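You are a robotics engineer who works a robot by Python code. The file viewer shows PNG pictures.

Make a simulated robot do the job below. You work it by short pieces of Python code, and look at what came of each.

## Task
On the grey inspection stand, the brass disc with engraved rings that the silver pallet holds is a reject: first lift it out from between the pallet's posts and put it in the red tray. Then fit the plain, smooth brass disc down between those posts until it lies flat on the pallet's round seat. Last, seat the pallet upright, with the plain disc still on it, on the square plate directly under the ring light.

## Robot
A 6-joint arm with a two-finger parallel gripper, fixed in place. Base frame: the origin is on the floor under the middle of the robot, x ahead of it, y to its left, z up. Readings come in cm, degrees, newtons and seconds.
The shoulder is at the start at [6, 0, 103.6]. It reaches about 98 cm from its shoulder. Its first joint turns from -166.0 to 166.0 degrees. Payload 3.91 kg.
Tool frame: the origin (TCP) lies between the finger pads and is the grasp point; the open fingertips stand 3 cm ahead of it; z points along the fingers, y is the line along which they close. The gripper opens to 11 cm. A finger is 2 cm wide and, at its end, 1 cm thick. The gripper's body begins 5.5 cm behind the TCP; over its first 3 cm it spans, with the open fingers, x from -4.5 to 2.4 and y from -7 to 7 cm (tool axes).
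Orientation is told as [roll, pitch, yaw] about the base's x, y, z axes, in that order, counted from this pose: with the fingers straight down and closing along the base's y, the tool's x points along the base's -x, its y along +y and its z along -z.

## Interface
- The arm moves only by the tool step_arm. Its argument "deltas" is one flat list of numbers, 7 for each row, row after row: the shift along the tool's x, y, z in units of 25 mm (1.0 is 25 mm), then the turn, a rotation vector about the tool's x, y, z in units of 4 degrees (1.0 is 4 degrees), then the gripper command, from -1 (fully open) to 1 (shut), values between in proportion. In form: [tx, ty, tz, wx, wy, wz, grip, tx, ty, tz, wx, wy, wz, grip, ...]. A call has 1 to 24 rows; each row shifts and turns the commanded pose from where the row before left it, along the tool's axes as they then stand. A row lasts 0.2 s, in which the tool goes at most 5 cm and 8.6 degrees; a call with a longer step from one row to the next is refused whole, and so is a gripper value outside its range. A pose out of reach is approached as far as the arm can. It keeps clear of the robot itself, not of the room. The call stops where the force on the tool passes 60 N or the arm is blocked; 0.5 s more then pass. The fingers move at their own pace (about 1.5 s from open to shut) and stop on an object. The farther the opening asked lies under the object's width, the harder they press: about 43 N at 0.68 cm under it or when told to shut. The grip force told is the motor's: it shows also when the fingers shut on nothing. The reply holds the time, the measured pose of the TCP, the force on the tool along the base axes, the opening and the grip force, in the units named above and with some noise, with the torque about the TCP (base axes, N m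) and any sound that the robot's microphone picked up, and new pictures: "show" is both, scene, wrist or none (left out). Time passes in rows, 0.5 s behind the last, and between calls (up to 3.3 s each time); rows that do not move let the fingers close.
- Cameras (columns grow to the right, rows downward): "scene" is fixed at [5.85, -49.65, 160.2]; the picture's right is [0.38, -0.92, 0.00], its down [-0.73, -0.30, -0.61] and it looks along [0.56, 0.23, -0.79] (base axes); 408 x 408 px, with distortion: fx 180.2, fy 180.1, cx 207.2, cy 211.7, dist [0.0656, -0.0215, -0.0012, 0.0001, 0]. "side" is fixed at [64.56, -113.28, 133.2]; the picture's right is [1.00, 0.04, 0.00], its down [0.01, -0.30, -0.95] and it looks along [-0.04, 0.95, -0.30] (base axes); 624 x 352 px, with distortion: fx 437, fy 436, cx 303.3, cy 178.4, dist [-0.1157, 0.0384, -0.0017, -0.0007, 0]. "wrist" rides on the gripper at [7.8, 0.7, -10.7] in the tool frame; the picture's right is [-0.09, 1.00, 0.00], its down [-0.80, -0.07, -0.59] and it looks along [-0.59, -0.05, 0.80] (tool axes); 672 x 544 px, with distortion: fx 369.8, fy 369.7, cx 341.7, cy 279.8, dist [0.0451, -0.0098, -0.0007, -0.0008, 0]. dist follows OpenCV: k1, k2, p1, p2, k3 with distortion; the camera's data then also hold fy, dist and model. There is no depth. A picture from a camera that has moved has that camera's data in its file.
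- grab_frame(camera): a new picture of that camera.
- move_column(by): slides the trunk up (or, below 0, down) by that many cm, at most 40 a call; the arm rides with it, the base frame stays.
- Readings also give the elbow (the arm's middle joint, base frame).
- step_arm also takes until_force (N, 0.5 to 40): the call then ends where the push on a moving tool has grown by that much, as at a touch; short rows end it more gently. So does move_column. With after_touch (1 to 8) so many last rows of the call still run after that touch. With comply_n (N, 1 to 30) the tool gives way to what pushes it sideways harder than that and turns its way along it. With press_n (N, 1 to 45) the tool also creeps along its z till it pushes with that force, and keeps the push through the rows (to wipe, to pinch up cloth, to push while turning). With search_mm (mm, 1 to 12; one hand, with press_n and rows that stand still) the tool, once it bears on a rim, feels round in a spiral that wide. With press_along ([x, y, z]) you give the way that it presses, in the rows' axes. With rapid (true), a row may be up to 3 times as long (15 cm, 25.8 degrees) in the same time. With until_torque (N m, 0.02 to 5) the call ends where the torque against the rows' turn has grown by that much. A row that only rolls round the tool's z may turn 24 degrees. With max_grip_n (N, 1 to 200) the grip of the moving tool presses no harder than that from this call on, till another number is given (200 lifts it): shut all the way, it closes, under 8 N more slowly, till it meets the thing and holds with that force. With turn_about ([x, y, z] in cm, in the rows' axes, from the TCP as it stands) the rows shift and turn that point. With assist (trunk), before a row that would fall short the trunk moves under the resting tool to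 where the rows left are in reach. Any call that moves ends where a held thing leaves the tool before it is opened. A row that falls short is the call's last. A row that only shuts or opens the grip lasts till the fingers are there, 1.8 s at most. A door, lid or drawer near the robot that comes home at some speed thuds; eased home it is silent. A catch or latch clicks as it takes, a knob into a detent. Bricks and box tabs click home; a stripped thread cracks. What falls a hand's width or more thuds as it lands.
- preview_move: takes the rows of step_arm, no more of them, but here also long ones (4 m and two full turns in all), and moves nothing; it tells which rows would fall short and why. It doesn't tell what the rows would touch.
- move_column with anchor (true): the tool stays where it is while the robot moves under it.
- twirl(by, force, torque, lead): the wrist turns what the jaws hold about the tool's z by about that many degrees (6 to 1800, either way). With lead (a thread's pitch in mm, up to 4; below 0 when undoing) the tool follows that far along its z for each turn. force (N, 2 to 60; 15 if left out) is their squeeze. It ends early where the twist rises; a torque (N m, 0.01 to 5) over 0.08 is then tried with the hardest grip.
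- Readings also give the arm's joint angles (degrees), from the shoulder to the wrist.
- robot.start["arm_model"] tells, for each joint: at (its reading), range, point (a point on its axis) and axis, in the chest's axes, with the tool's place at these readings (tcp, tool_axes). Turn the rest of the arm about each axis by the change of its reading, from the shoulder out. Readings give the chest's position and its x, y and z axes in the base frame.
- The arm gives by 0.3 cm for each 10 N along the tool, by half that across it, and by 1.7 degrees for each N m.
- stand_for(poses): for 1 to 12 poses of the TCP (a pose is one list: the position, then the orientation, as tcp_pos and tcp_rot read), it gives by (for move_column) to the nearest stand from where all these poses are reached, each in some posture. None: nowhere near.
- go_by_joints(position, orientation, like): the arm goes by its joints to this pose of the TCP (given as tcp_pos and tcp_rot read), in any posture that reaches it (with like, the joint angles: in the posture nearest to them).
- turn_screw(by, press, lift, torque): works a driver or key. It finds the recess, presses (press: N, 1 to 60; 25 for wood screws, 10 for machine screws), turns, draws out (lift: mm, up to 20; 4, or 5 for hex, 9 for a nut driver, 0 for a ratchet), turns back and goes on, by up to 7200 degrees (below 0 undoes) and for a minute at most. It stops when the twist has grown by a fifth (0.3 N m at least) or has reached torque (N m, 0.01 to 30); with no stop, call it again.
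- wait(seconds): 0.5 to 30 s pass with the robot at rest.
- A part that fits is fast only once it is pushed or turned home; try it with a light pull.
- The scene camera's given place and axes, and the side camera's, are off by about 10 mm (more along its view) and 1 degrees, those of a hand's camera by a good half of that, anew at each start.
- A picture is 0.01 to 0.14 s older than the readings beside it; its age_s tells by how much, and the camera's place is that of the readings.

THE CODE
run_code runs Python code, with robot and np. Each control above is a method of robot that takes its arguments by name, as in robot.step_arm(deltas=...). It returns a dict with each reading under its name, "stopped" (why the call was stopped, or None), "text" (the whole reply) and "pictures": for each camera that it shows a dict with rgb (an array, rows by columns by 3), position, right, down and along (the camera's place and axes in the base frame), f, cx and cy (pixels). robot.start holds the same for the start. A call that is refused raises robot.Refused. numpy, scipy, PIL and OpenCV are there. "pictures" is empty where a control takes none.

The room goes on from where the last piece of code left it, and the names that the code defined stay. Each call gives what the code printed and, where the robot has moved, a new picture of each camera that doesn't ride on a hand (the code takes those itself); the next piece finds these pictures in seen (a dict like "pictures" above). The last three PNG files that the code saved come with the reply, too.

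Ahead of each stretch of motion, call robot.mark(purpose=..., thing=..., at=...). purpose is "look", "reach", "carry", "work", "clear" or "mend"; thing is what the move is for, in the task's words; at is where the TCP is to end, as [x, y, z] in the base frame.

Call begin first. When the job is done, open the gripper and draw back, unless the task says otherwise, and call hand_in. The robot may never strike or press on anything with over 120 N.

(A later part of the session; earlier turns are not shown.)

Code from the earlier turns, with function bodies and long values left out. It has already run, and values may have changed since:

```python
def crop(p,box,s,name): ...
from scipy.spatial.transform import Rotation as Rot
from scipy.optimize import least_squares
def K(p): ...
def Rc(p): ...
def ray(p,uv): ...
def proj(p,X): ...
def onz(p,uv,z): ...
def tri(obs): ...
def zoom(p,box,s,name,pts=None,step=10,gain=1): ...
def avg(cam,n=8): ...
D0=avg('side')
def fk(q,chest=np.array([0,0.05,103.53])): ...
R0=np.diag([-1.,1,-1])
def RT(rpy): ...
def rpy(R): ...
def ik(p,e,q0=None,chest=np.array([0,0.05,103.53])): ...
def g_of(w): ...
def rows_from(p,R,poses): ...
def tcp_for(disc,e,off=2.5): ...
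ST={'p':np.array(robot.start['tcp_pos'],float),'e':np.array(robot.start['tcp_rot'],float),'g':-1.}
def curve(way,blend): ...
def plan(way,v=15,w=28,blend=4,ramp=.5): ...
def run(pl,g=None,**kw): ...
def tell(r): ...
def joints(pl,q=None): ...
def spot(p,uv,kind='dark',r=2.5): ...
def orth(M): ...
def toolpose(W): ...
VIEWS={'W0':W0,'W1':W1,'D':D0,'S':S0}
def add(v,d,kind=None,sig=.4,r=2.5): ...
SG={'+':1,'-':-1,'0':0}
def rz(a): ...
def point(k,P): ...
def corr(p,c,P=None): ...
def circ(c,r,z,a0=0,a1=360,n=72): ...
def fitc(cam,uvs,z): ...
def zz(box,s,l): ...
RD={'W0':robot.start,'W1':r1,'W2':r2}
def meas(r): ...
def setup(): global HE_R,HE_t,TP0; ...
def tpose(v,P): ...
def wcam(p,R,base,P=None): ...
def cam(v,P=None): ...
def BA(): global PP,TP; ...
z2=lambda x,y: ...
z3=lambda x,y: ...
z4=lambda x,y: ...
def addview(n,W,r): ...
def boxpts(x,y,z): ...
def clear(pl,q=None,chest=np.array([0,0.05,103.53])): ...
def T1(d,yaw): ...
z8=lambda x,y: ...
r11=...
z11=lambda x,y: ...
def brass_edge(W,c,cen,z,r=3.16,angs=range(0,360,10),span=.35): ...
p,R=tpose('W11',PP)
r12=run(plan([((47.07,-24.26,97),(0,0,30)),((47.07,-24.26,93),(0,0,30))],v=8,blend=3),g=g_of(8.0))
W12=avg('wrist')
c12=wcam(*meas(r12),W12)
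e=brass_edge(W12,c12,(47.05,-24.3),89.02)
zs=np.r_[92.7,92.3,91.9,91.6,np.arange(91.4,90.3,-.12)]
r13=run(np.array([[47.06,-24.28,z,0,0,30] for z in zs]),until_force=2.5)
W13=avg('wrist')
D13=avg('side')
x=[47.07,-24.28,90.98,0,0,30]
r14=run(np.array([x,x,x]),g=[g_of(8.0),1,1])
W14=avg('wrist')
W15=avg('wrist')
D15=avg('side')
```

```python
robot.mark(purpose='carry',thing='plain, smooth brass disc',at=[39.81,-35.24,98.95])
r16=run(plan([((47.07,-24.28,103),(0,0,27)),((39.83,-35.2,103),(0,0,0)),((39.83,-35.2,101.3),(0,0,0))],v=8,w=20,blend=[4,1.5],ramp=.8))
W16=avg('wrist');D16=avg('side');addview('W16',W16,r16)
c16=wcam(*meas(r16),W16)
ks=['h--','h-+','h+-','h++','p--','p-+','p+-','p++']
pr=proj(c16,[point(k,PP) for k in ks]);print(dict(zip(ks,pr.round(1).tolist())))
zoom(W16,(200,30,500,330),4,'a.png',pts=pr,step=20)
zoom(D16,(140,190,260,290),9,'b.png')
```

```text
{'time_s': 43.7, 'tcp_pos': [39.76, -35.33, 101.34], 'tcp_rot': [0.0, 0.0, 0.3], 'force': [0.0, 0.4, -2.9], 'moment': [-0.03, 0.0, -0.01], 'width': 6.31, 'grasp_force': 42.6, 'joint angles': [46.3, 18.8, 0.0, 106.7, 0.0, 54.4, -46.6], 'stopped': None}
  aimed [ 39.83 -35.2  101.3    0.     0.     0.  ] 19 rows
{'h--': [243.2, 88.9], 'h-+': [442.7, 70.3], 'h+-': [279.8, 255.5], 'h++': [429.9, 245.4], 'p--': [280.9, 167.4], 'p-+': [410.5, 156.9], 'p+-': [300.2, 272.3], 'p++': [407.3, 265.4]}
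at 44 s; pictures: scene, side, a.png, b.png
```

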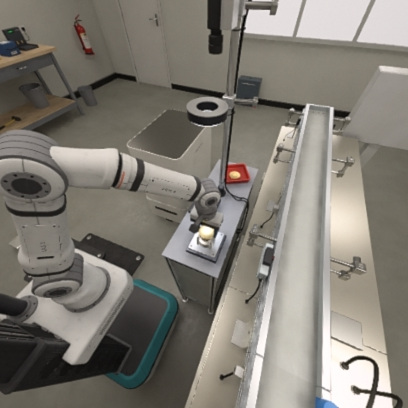

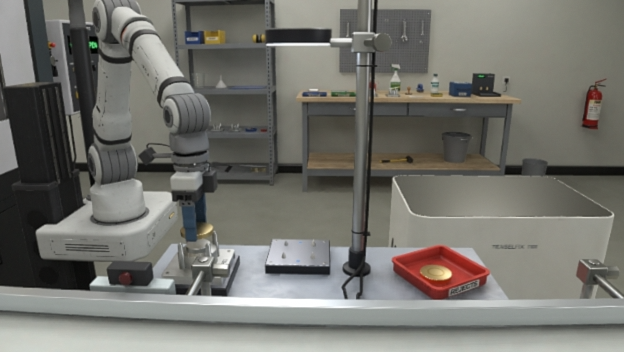

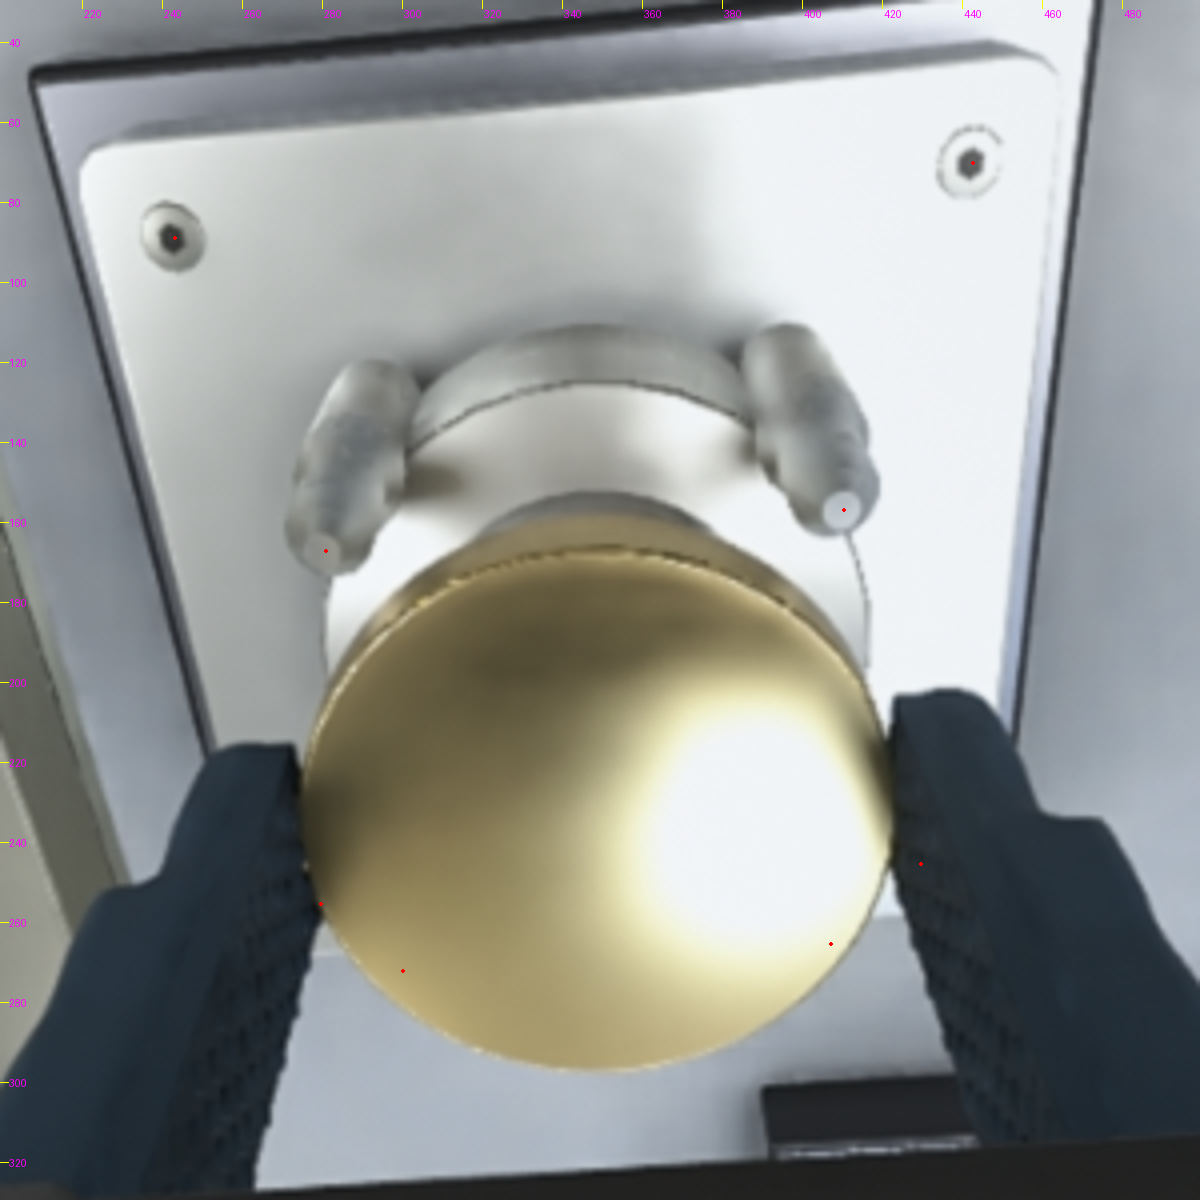

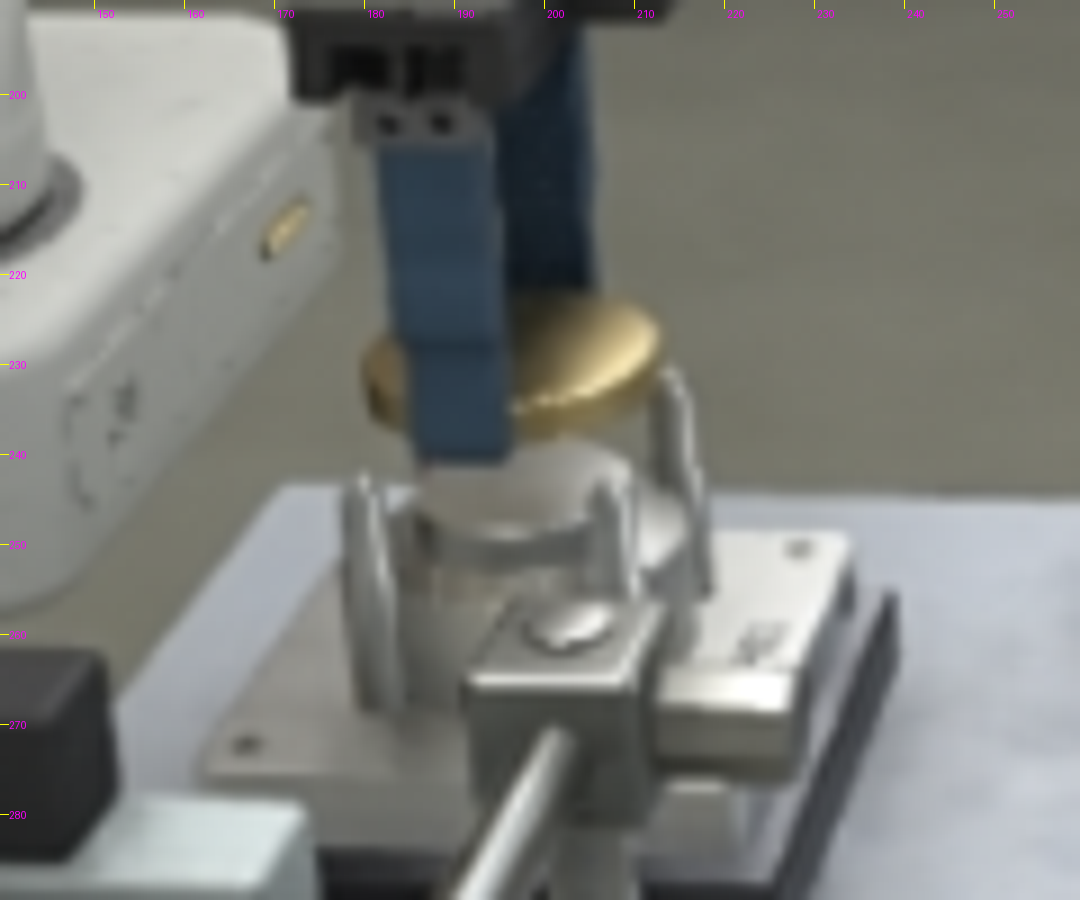

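```python
add('W16',{'h--':z11(173,238),'h-+':z11(970,163)},'dark',.3,5);add('W16',{'p--':z11(322,553),'p-+':z11(842,511)},None,.4)
BA()
c16=cam('W16');p,R=tpose('W16',PP)
ed=zz((200,30),4,[(600,547),(455,582),(335,690),(303,810),(345,945),(470,1047),(595,1071),(740,1040),(850,945),(892,810),(850,665),(740,573)])
zt=p[2]-(90.99-89.0)
for z in (zt-.1,zt,zt+.1): print(z,fitc(c16,ed,z))
print(p,PP['px'],PP['py'])
dr=zz((200,30),4,[(600,381),(500,398),(415,450),(700,397),(750,420),(326,620),(330,590),(850,540),(869,620)])
dr2=zz((240,0),6,[(310,487),(400,443),(520,405),(650,390),(770,400),(875,433)])
for z in (94.6,94.8,95): print(z,fitc(c16,dr,z),fitc(cam('W2'),dr2,z))
```

```text
px=39.81±0.04 py=-35.25±0.03 pa=0.04±0.12 hx=5.00±0.01 hy=4.99±0.01 hz=91.99±0.06 qx=2.74±0.01 qy=2.75±0.01 qz=97.40±0.06 tx=59.36±0.05 ty=-26.14±0.04 ta=0.01±0.13 sx=5.58±0.01 sy=5.29±0.01 tz=90.13±0.07 sdz=0.03±0.02 by=4.49±0.01 nx=3.09±0.02 ny=3.10±0.01 nz=1.34±0.02 fz=3.04±0.07 fw=0.96±0.02 fo=0.10±0.02 w0=-0.22±0.03 w1=0.56±0.05 w2=-0.92±0.07 w3=0.22±0.08 w4=-0.26±0.10 w5=-0.28±0.08 d0=-0.14±0.45 d1=0.17±0.41 d2=0.58±0.24 d3=0.55±0.24 d4=-0.20±0.27 d5=0.23±0.15 s0=0.21±0.48 s1=-0.16±0.53 s2=-1.36±0.33 s3=-0.12±0.37 s4=-0.12±0.34 s5=0.17±0.26
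rms 0.39522079918496084
W0 [0.01, 0.01, 0.0, 0.02, -0.05, 0.05] [ 47.27 -13.51 126.48] [ 0.01 -0.02  0.05]
W1 [0.03, 0.0, 0.04, 0.01, 0.01, 0.02] [ 37.49 -31.16 110.96] [ -0.1  -11.99   0.4 ]
W2 [0.01, 0.07, 0.0, -0.05, 0.02, 0.0] [ 36.55 -35.24 103.3 ] [ 2.000e-02 -4.213e+01  3.700e-01]
W3 [-0.0, -0.02, -0.04, -0.02, -0.07, 0.08] [ 38.41 -35.25  98.62] [  0.24 -42.08  -0.16]
W8 [-0.06, 0.03, -0.02, 0.03, 0.04, -0.04] [ 55.45 -21.03 100.98] [ -0.15 -11.17  16.17]
W9 [0.03, -0.03, 0.01, -0.01, 0.01, 0.01] [ 47.07 -24.35  97.04] [-2.000e-02  2.000e-02  3.021e+01]
W10 [-0.02, -0.02, 0.0, -0.0, -0.01, -0.02] [ 47.08 -24.32  91.29] [1.000e-02 3.000e-02 3.016e+01]
W11 [-0.0, -0.05, -0.02, -0.08, 0.06, -0.09] [ 45.68 -26.34 102.9 ] [-0.28 -0.14 22.39]
W16 [0.01, 0.01, 0.01, 0.01, 0.02, -0.05] [ 39.76 -35.27 101.3 ] [-0.03 -0.04  0.27]
99.21169231639658 (array([ 39.751, -35.255,   3.157]), np.float64(0.023))
99.31169231639657 (array([ 39.693, -35.252,   3.134]), np.float64(0.023))
99.41169231639657 (array([ 39.635, -35.249,   3.111]), np.float64(0.023))
[ 39.76031771 -35.2696436  101.30169232] 39.80668240933374 -35.24610081350648
94.6 (array([ 39.806, -35.234,   3.566]), np.float64(0.012)) (array([ 40.11 , -35.223,   3.733]), np.float64(0.013))
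94.8 (array([ 39.719, -35.229,   3.528]), np.float64(0.012)) (array([ 39.822, -35.217,   3.671]), np.float64(0.013))
95 (array([ 39.631, -35.225,   3.489]), np.float64(0.012)) (array([ 39.534, -35.211,   3.609]), np.float64(0.012))
at 44 s; pictures: none, as the robot has not moved
```

```python
robot.mark(purpose='carry',thing='plain, smooth brass disc',at=[39.85,-35.24,98.9])
zs=np.r_[101.05,100.7,100.35,100.05,99.75,99.45,np.arange(99.2,98.3,-.12)]
r17=run(np.array([[39.89,-35.2,z,0,0,-0.1] for z in zs]),until_force=4)
print(meas(r17)[0])
W17=avg('wrist');D17=avg('side')
zoom(W17,(200,30,500,330),4,'a.png',step=20)
zoom(D17,(140,190,260,290),9,'b.png')
```

```text
{'time_s': 46.6, 'tcp_pos': [39.84, -35.28, 99.07], 'tcp_rot': [0.1, 0.0, -0.2], 'force': [-0.3, 0.8, -3.5], 'moment': [-0.01, 0.0, -0.03], 'width': 6.31, 'grasp_force': 42.7, 'joint angles': [46.2, 20.6, 0.0, 108.1, 0.0, 51.3, -46.0], 'stopped': "stopped in row 12: the force on the tool changed by as much as was asked; the commanded pose now lies on the row's line, as far along as the tool got"}
  aimed [ 39.89 -35.2   98.36   0.     0.    -0.1 ] 14 rows
[ 39.84844532 -35.24610605  99.03407122]
at 47 s; pictures: scene, side, a.png, b.png
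```

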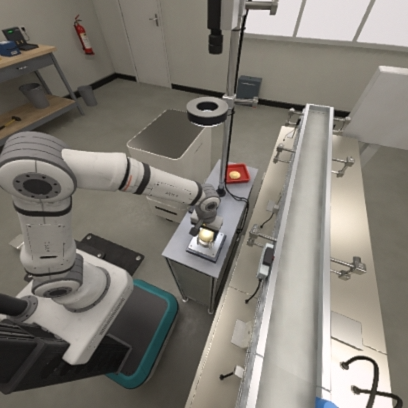

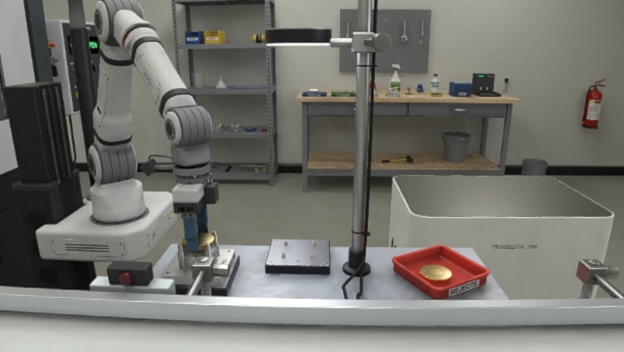

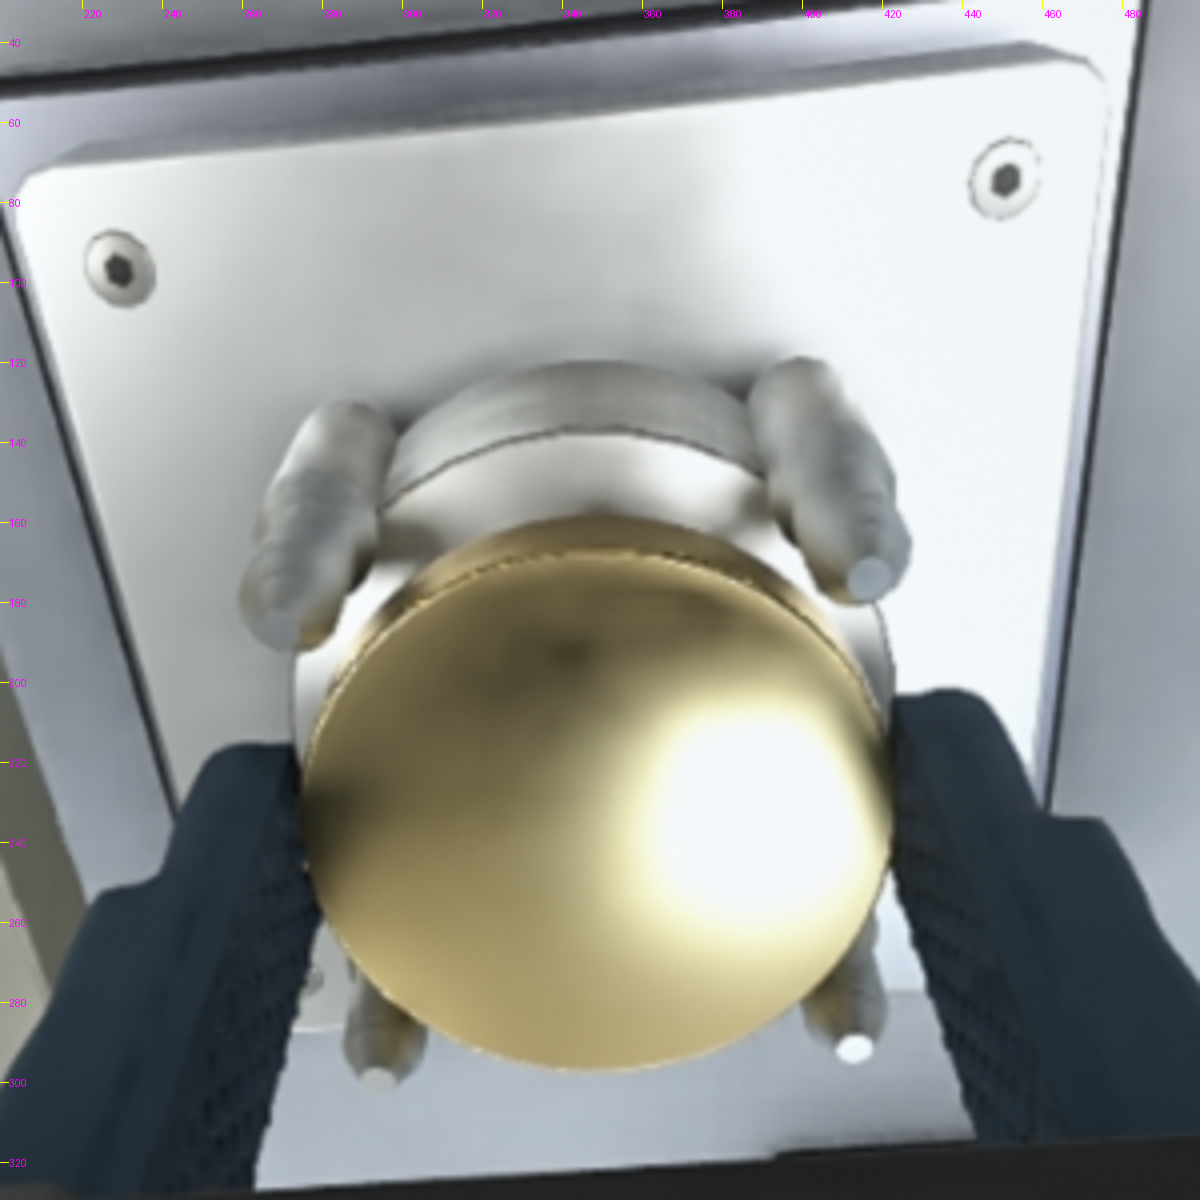

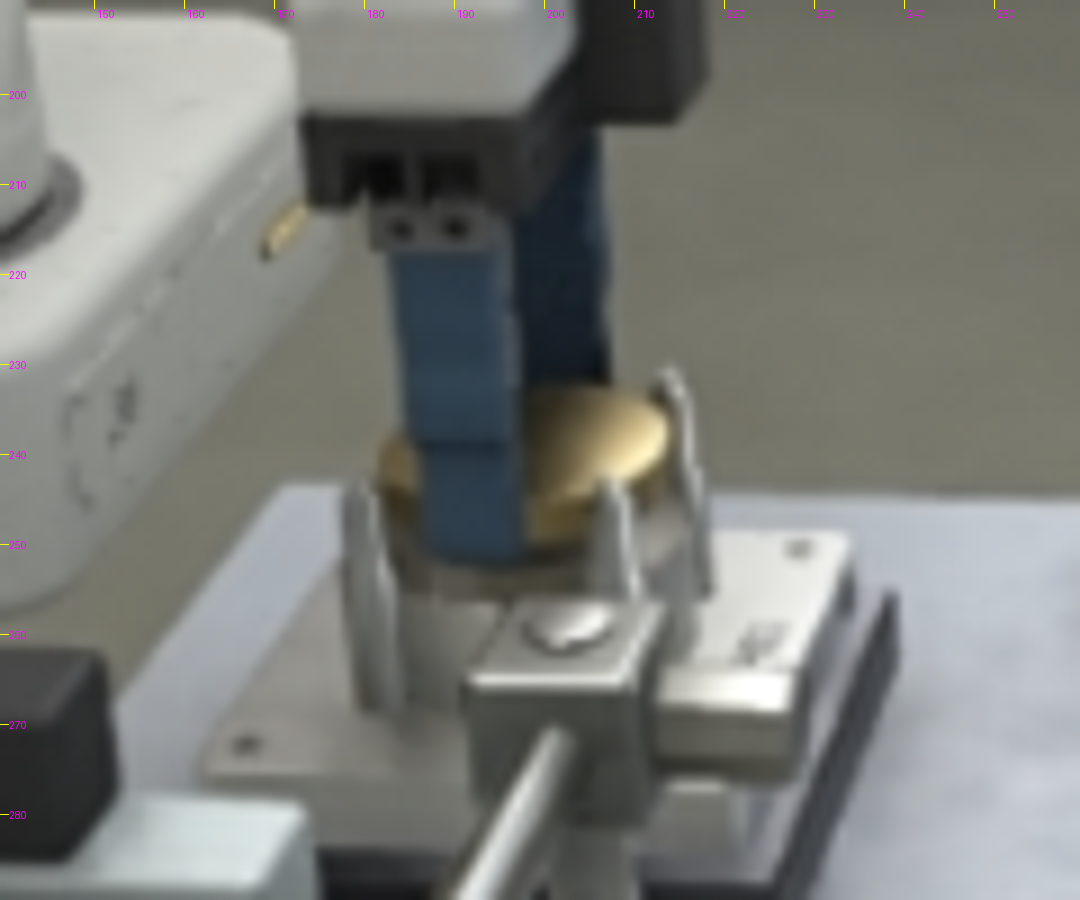

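```python
addview('W17',W17,r17)
add('W17',{'h--':z11(119,271),'h-+':z11(1006,180)},'dark',.3,6);add('W17',{'p--':z11(278,627),'p-+':z11(871,579),'p+-':z11(377,1079),'p++':z11(854,1048)},None,.4)
ST['p']=np.array([39.89,-35.2,99.02]);ST['e']=np.array([0,0,-.1])
robot.mark(purpose='clear',thing='plain, smooth brass disc',at=[39.85,-35.24,98.9])
x=[39.89,-35.2,98.9,0,0,-.1]
r18=run(np.array([x,x,x]),g=[1,1,g_of(8.8)]);print(meas(r18)[0])
W18=avg('wrist');D18=avg('side')
zoom(W18,(200,30,500,330),4,'a.png',step=20)
zoom(D18,(160,215,240,280),12,'b.png')
zoom(D0,(160,215,240,280),12,'c.png')
```

```text
{'time_s': 47.6, 'tcp_pos': [39.85, -35.36, 98.95], 'tcp_rot': [0.1, 0.0, -0.2], 'force': [-0.4, 0.0, -0.1], 'moment': [-0.01, 0.0, -0.03], 'width': 8.79, 'grasp_force': 0.1, 'joint angles': [46.2, 20.7, 0.0, 108.1, 0.0, 51.2, -46.0], 'stopped': None}
  aimed [ 39.89 -35.2   98.9    0.     0.    -0.1 ] 3 rows
[ 39.85826596 -35.29633861  98.93518081]
at 48 s; pictures: scene, side, a.png, b.png, c.png
```

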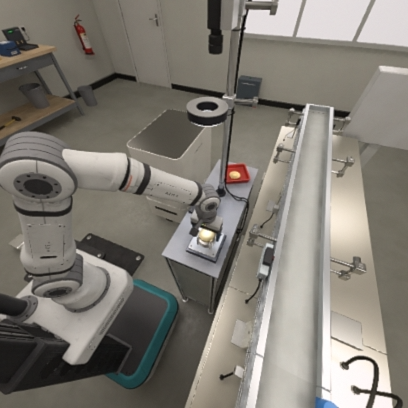

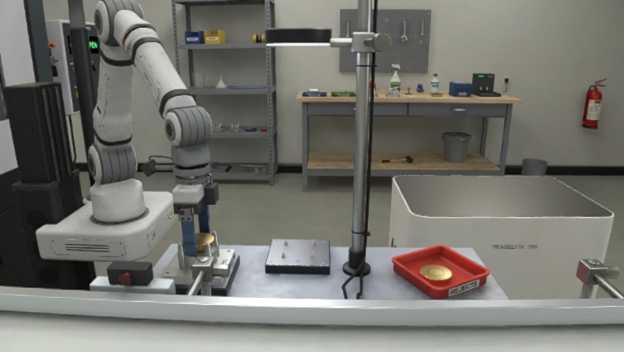

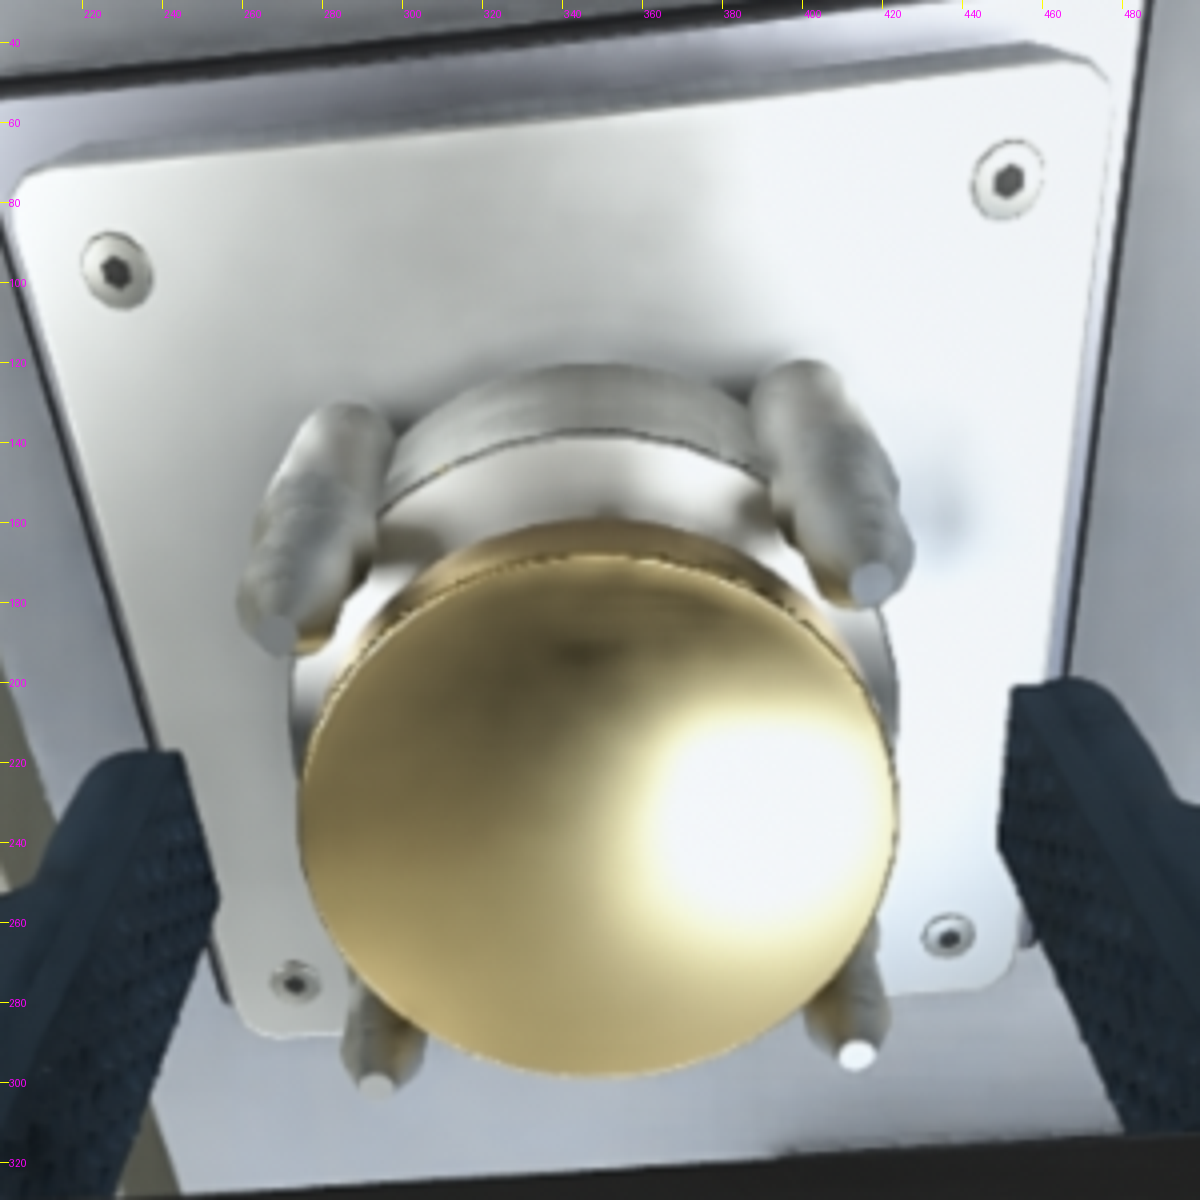

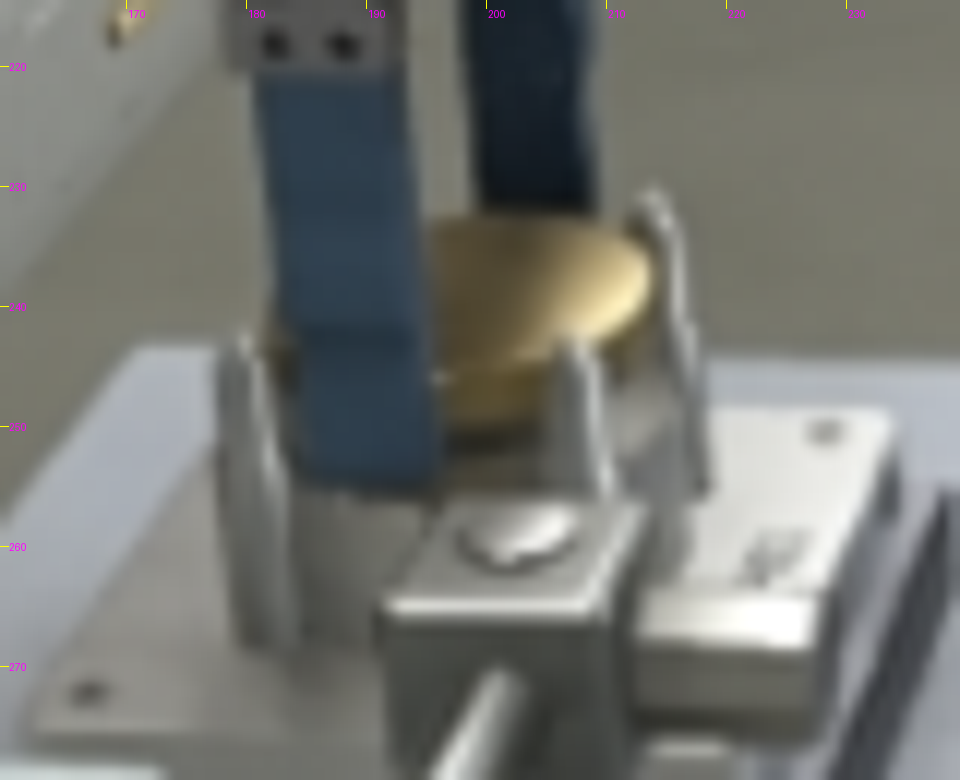

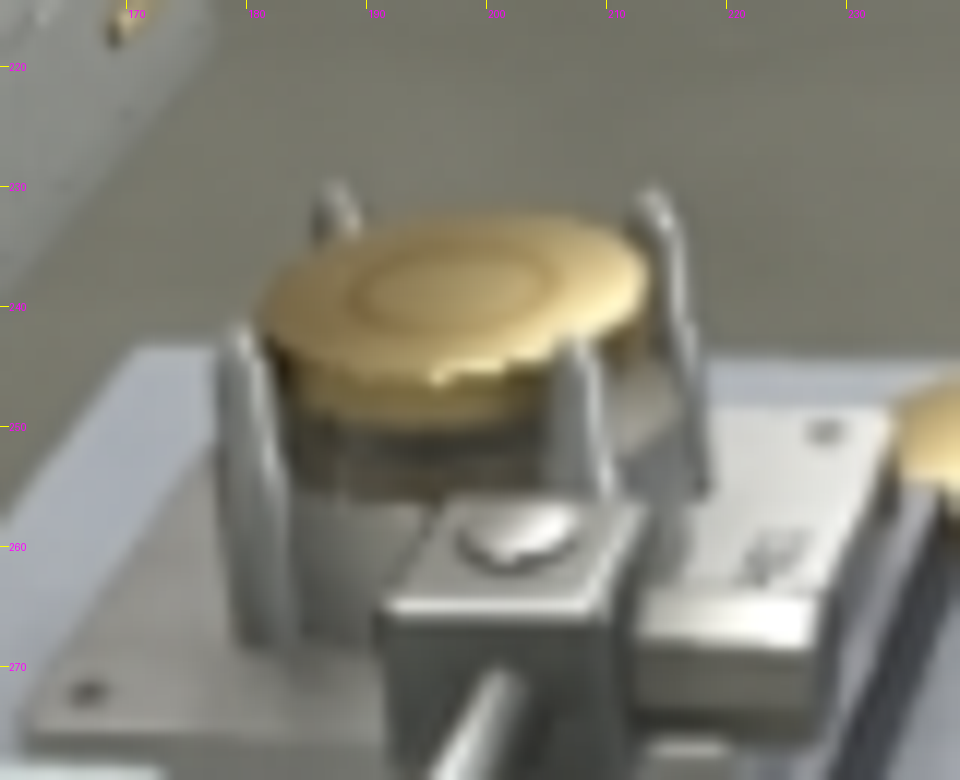

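```python
addview('W18',W18,r18)
add('W18',{'h--':z11(116,272),'h-+':z11(1008,181)},'dark',.3,6);add('W18',{'h+-':z11(295,984),'h++':z11(948,938)},'dark',.3,4);add('W18',{'p--':z11(275,633),'p-+':z11(873,583),'p+-':z11(376,1085),'p++':z11(857,1054)},None,.4)
robot.mark(purpose='reach',thing='silver pallet',at=[39.82,-35.24,95.2])
pl=plan([((39.86,-35.19,95.2),(0,0,-0.05))],v=5)
n=len(pl);pl=np.r_[pl,pl[-1:],pl[-1:]]
r19=run(pl,g=[g_of(8.8)]*(n+1)+[1]);print(meas(r19)[0],r19.get('mean force'))
W19=avg('wrist');D19=avg('side')
zoom(W19,(140,10,540,350),3,'a.png',step=20)
zoom(D19,(140,190,260,290),9,'b.png')
```

```text
{'time_s': 50.4, 'tcp_pos': [39.88, -35.27, 95.27], 'tcp_rot': [0.1, 0.0, -0.2], 'force': [0.4, -2.9, 0.4], 'moment': [0.0, 0.01, -0.01], 'width': 7.12, 'grasp_force': 43.0, 'joint angles': [46.1, 23.7, 0.0, 110.3, 0.0, 46.0, -45.9], 'stopped': None}
  aimed [ 3.986e+01 -3.519e+01  9.520e+01  0.000e+00  0.000e+00 -5.000e-02] 9 rows
[ 39.8789126  -35.19458004  95.22448867] [0.53, -1.1, -0.05]
at 50 s; pictures: scene, side, a.png, b.png
```

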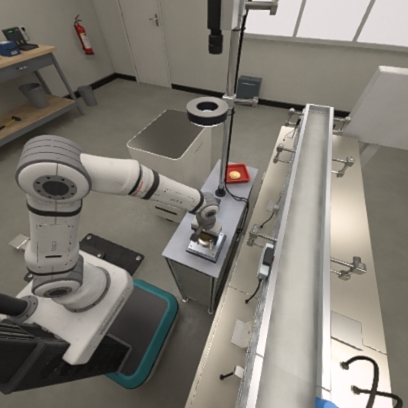

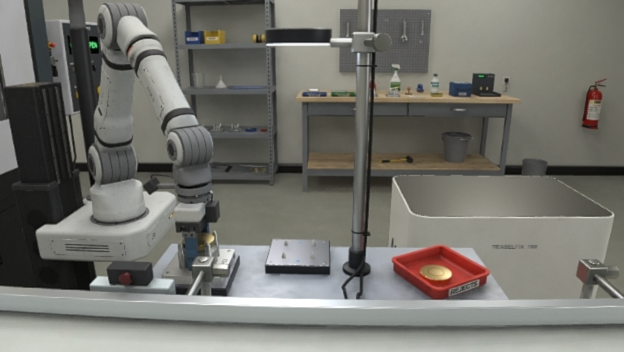

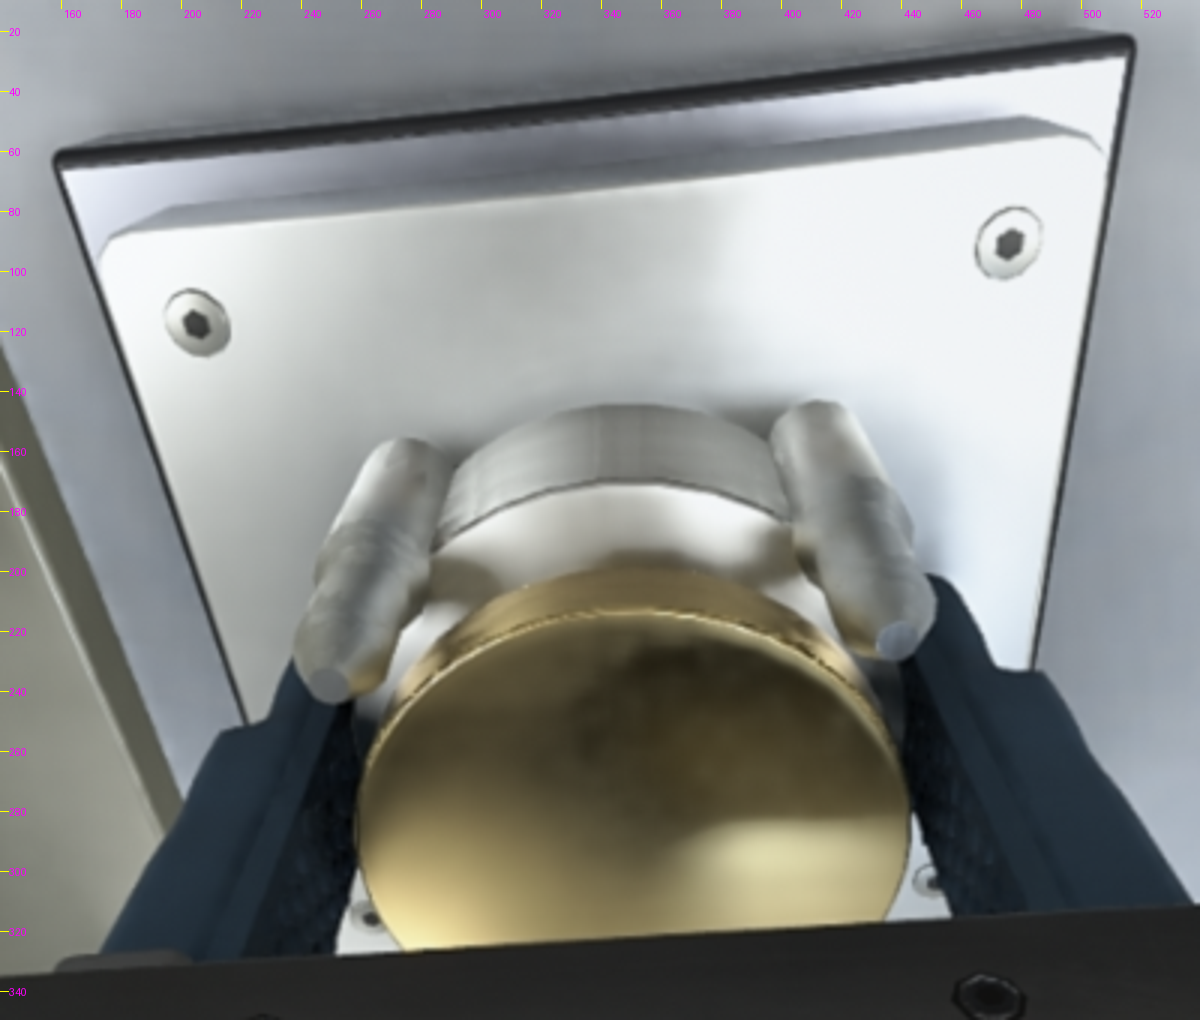

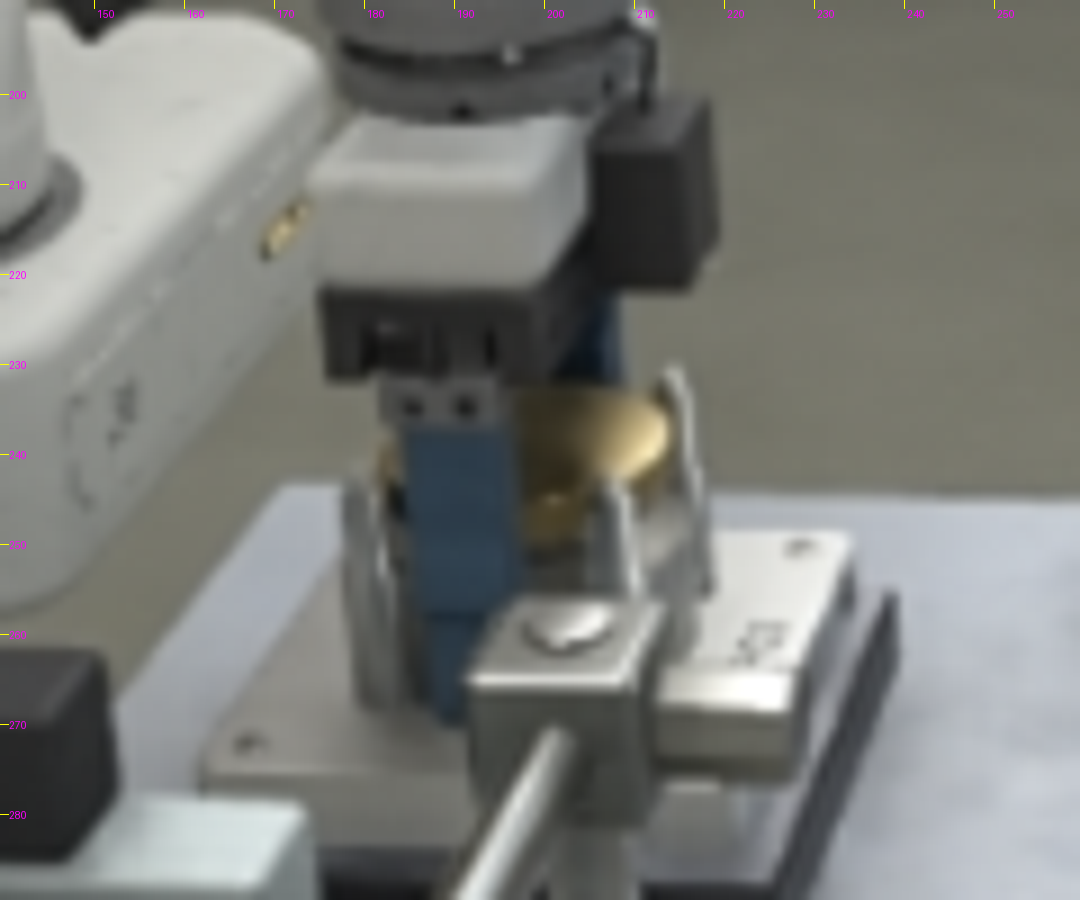

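```python
addview('W19',W19,r19)
z19=lambda x,y:zz((140,10),3,[(x,y)])[0]
def palpts(W,seed=None):
    s=seed or {'h--':z19(197,324),'h-+':z19(1009,244),'h+-':z19(371,918)}
    return {k:spot(W,uv,'dark',7 if k[1]=='-' else 3.5) for k,uv in s.items()}
ref=palpts(W19);print(ref)
robot.mark(purpose='carry',thing='silver pallet',at=[59.4,-26.14,95.2])
r20=run(np.array([[39.86,-35.22,95.2+d,0,0,-.05] for d in (.1,.3,.55,.85,1.2,1.6,2.05,2.5,2.95,3.3,3.5)]),until_force=30)
print(meas(r20)[0],rpy(meas(r20)[1]))
W20=avg('wrist');D20=avg('side');print(palpts(W20))
zoom(W20,(140,10,540,350),3,'a.png',step=20)
zoom(D20,(140,190,260,290),9,'b.png')
```

```text
{'h--': (np.float64(205.4), np.float64(118.16)), 'h-+': (np.float64(476.02), np.float64(91.25)), 'h+-': (np.float64(263.4), np.float64(315.81))}
{'time_s': 53.3, 'tcp_pos': [39.83, -35.32, 98.7], 'tcp_rot': [0.1, 0.0, -0.2], 'force': [-0.3, 0.2, -13.2], 'moment': [0.02, 0.0, 0.03], 'width': 7.12, 'grasp_force': 42.3, 'joint angles': [46.2, 20.9, 0.0, 108.2, 0.0, 50.9, -46.0], 'stopped': None}
  aimed [ 3.986e+01 -3.522e+01  9.870e+01  0.000e+00  0.000e+00 -5.000e-02] 11 rows
[ 39.85353064 -35.34689569  98.70512919] [ 0.06712842  0.01724987 -0.20139639]
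{'h--': (np.float64(205.48), np.float64(118.16)), 'h-+': (np.float64(476.03), np.float64(91.23)), 'h+-': (np.float64(263.42), np.float64(315.83))}
at 53 s; pictures: scene, side, a.png, b.png
```

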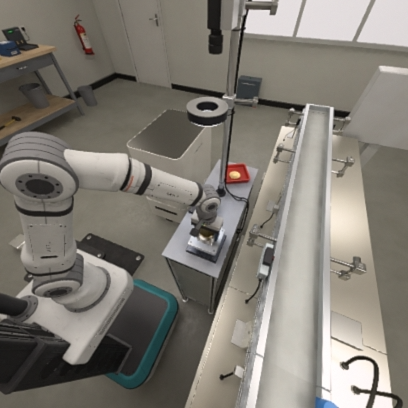

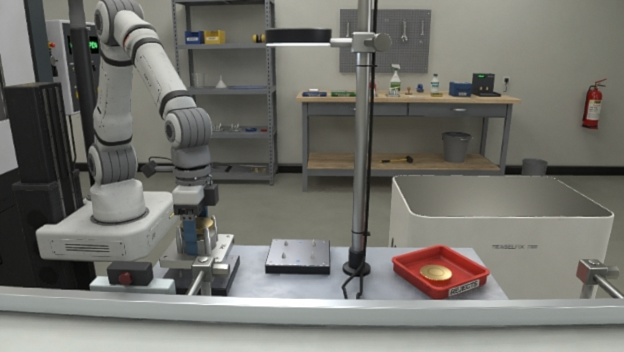

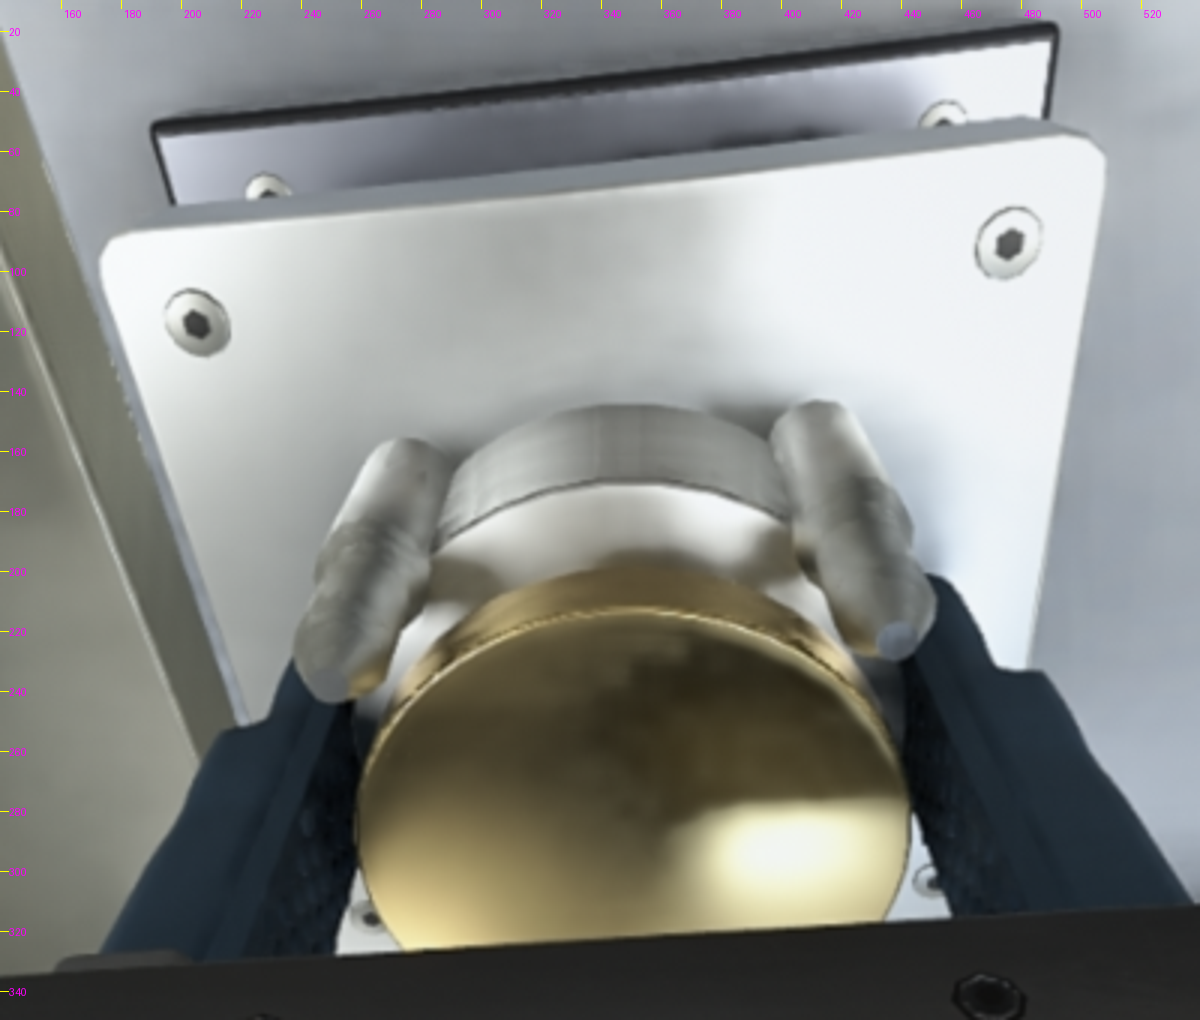

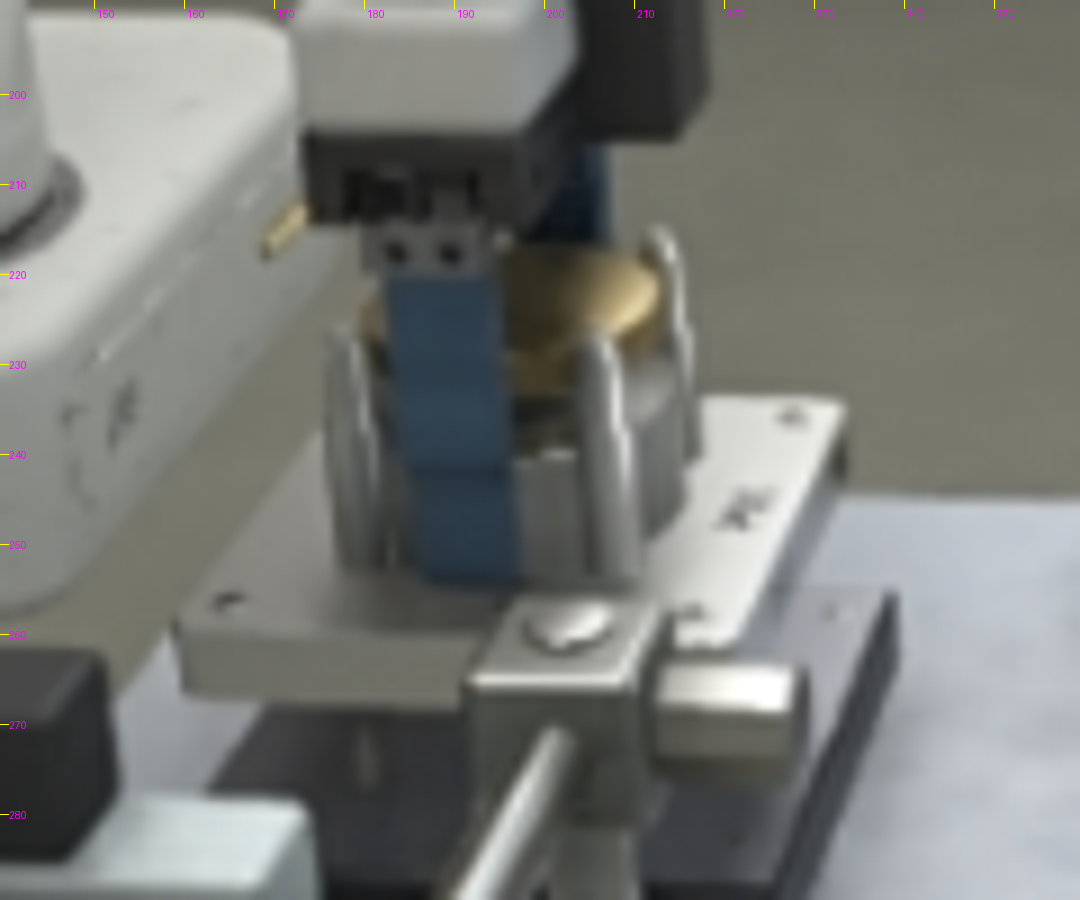

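```python
del RD['W19'],VIEWS['W19']
BA()
def pallet_in_tool(W):
    c=wcam(np.zeros(3),R0,W);o=palpts(W);o['h++']=z19(931,883);o['p--']=z19(331,684);o['p-+']=z19(897,639)
    def f(x):
        R=Rot.from_euler('xyz',x[3:],degrees=True).as_matrix()
        return np.concatenate([(proj(c,R@([SG[k[1]]*PP['hx'],SG[k[2]]*PP['hy'],0] if k[0]=='h' else [SG[k[1]]*PP['qx'],SG[k[2]]*PP['qy'],PP['qz']-PP['hz']])+x[:3])[0]-uv) for k,uv in o.items()])
    s=least_squares(f,[0,0,-3.2,0,0,0]);return s.x.round(2),s.fun.std().round(2)
print(pallet_in_tool(W19))
off=pallet_in_tool(W19)[0]
tx,ty=PP['tx']-off[0],PP['ty']-off[1]+.05;ya=PP['ta']-off[5]
plC=plan([((tx,ty,98.7),(0,0,ya)),((tx,ty,97.2),(0,0,ya))],v=9,blend=1.5,ramp=.8);print(tx,ty,ya);q=clear(plC[::2])
assert abs(ya)<1.5 and np.abs(off[:2]).max()<.3
robot.mark(purpose='carry',thing='silver pallet',at=[float(tx),float(ty),95.2])
r21=run(plC);print(meas(r21)[0],rpy(meas(r21)[1]))
W21=avg('wrist');D21=avg('side');S21=avg('scene');print(palpts(W21))
zoom(W21,(140,10,540,350),3,'a.png',step=20)
zoom(D21,(240,190,360,290),9,'b.png')
```

```text
px=39.79±0.03 py=-35.26±0.03 pa=0.01±0.11 hx=5.00±0.01 hy=5.00±0.01 hz=92.01±0.06 qx=2.74±0.01 qy=2.76±0.01 qz=97.43±0.06 tx=59.35±0.05 ty=-26.16±0.04 ta=0.00±0.12 sx=5.58±0.01 sy=5.30±0.01 tz=90.14±0.07 sdz=0.03±0.02 by=4.50±0.01 nx=3.09±0.02 ny=3.10±0.01 nz=1.34±0.02 fz=3.03±0.07 fw=0.96±0.02 fo=0.10±0.02 w0=-0.20±0.03 w1=0.60±0.04 w2=-0.95±0.06 w3=0.27±0.07 w4=-0.29±0.09 w5=-0.28±0.08 d0=-0.15±0.45 d1=0.17±0.41 d2=0.54±0.23 d3=0.56±0.24 d4=-0.19±0.27 d5=0.27±0.15 s0=0.21±0.48 s1=-0.18±0.53 s2=-1.41±0.32 s3=-0.14±0.37 s4=-0.11±0.34 s5=0.18±0.26
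rms 0.42430158207217483
W0 [0.02, 0.02, 0.01, 0.03, -0.08, 0.05] [ 47.28 -13.5  126.48] [ 0.03 -0.05  0.05]
W1 [0.03, -0.0, 0.05, 0.01, -0.01, 0.02] [ 37.49 -31.16 110.97] [ -0.09 -12.01   0.4 ]
W2 [-0.0, 0.05, 0.01, -0.05, 0.0, 0.0] [ 36.54 -35.26 103.31] [ 3.000e-02 -4.215e+01  3.700e-01]
W3 [0.0, -0.04, -0.03, -0.01, -0.09, 0.09] [ 38.42 -35.27  98.63] [  0.25 -42.1   -0.16]
W8 [-0.06, 0.02, -0.02, 0.03, 0.04, -0.04] [ 55.46 -21.04 100.98] [ -0.14 -11.17  16.17]
W9 [0.02, -0.04, 0.0, -0.02, 0.01, -0.01] [ 47.06 -24.36  97.03] [-1.000e-02  3.000e-02  3.019e+01]
W10 [-0.03, -0.03, -0.01, 0.0, -0.0, -0.03] [ 47.07 -24.33  91.28] [3.000e-02 4.000e-02 3.014e+01]
W11 [-0.01, -0.05, -0.02, -0.09, 0.06, -0.1] [ 45.67 -26.34 102.9 ] [-0.28 -0.13 22.38]
W16 [-0.01, -0.0, 0.02, 0.01, -0.02, -0.06] [ 39.75 -35.28 101.31] [-0.02 -0.07  0.27]
W17 [0.02, 0.01, 0.0, -0.03, 0.05, 0.05] [ 39.86 -35.24  99.04] [ 0.    0.05 -0.18]
W18 [0.02, 0.06, -0.0, -0.01, 0.05, 0.01] [ 39.87 -35.24  98.91] [ 0.    0.07 -0.17]
(array([-0.03, -0.01, -3.25, -0.21, -0.05,  0.06]), np.float64(0.43))
59.379672240039305 -26.100839725407596 -0.05913203384435845
[ 40.1 -35.1  98.7   0.    0.   -0.1] [ 46.  21.   0. 108.  -0.  51. -46.] 0.0 hand-pole 25.5 arm-pole 25.4 ring 13.9
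[ 41.6 -34.4  98.7   0.    0.   -0.1] [ 44.  22.   0. 107.  -0.  51. -44.] 0.0 hand-pole 24.0 arm-pole 23.7 ring 12.6
[ 44.6 -33.   98.7   0.    0.   -0.1] [ 41.  23.   0. 104.  -0.  52. -41.] 0.0 hand-pole 21.0 arm-pole 20.6 ring 10.4
[ 47.8 -31.5  98.7   0.    0.   -0.1] [ 37.  25.   0. 101.  -0.  53. -37.] 0.0 hand-pole 17.8 arm-pole 17.4 ring 8.2
[ 50.9 -30.1  98.7   0.    0.   -0.1] [ 34.  27.   0.  98.  -0.  55. -34.] 0.0 hand-pole 14.7 arm-pole 14.2 ring 6.4
[ 54.1 -28.6  98.7   0.    0.   -0.1] [ 31.  30.   0.  94.  -0.  56. -31.] 0.0 hand-pole 11.5 arm-pole 11.1 ring 5.0
[ 57.2 -27.1  98.7   0.    0.   -0.1] [ 28.  32.   0.  89.  -0.  58. -28.] 0.0 hand-pole 8.4 arm-pole 8.2 ring 4.0
[ 59.4 -26.1  98.1   0.    0.   -0.1] [ 26.  35.   0.  86.  -0.  59. -26.] 0.0 hand-pole 6.2 arm-pole 6.4 ring 3.9
[ 59.4 -26.1  97.2   0.    0.   -0.1] [ 26.  35.   0.  87.  -0.  58. -26.] 0.0 hand-pole 6.2 arm-pole 6.4 ring 4.4
{'time_s': 57.8, 'tcp_pos': [59.18, -26.19, 97.25], 'tcp_rot': [0.1, 0.1, -0.2], 'force': [-0.2, 0.3, -11.5], 'moment': [-0.03, 0.02, 0.0], 'width': 7.12, 'grasp_force': 42.7, 'joint angles': [26.1, 34.7, 0.0, 87.4, 0.0, 57.9, -25.9], 'stopped': None}
  aimed [ 5.938e+01 -2.610e+01  9.720e+01  0.000e+00  0.000e+00 -6.000e-02] 17 rows
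[ 59.2113057  -26.15515692  97.300316  ] [ 0.05850316  0.07581385 -0.20141099]
{'h--': (np.float64(205.25), np.float64(118.17)), 'h-+': (np.float64(476.03), np.float64(91.59)), 'h+-': (np.float64(263.63), np.float64(315.89))}
at 58 s; pictures: scene, side, a.png, b.png
```

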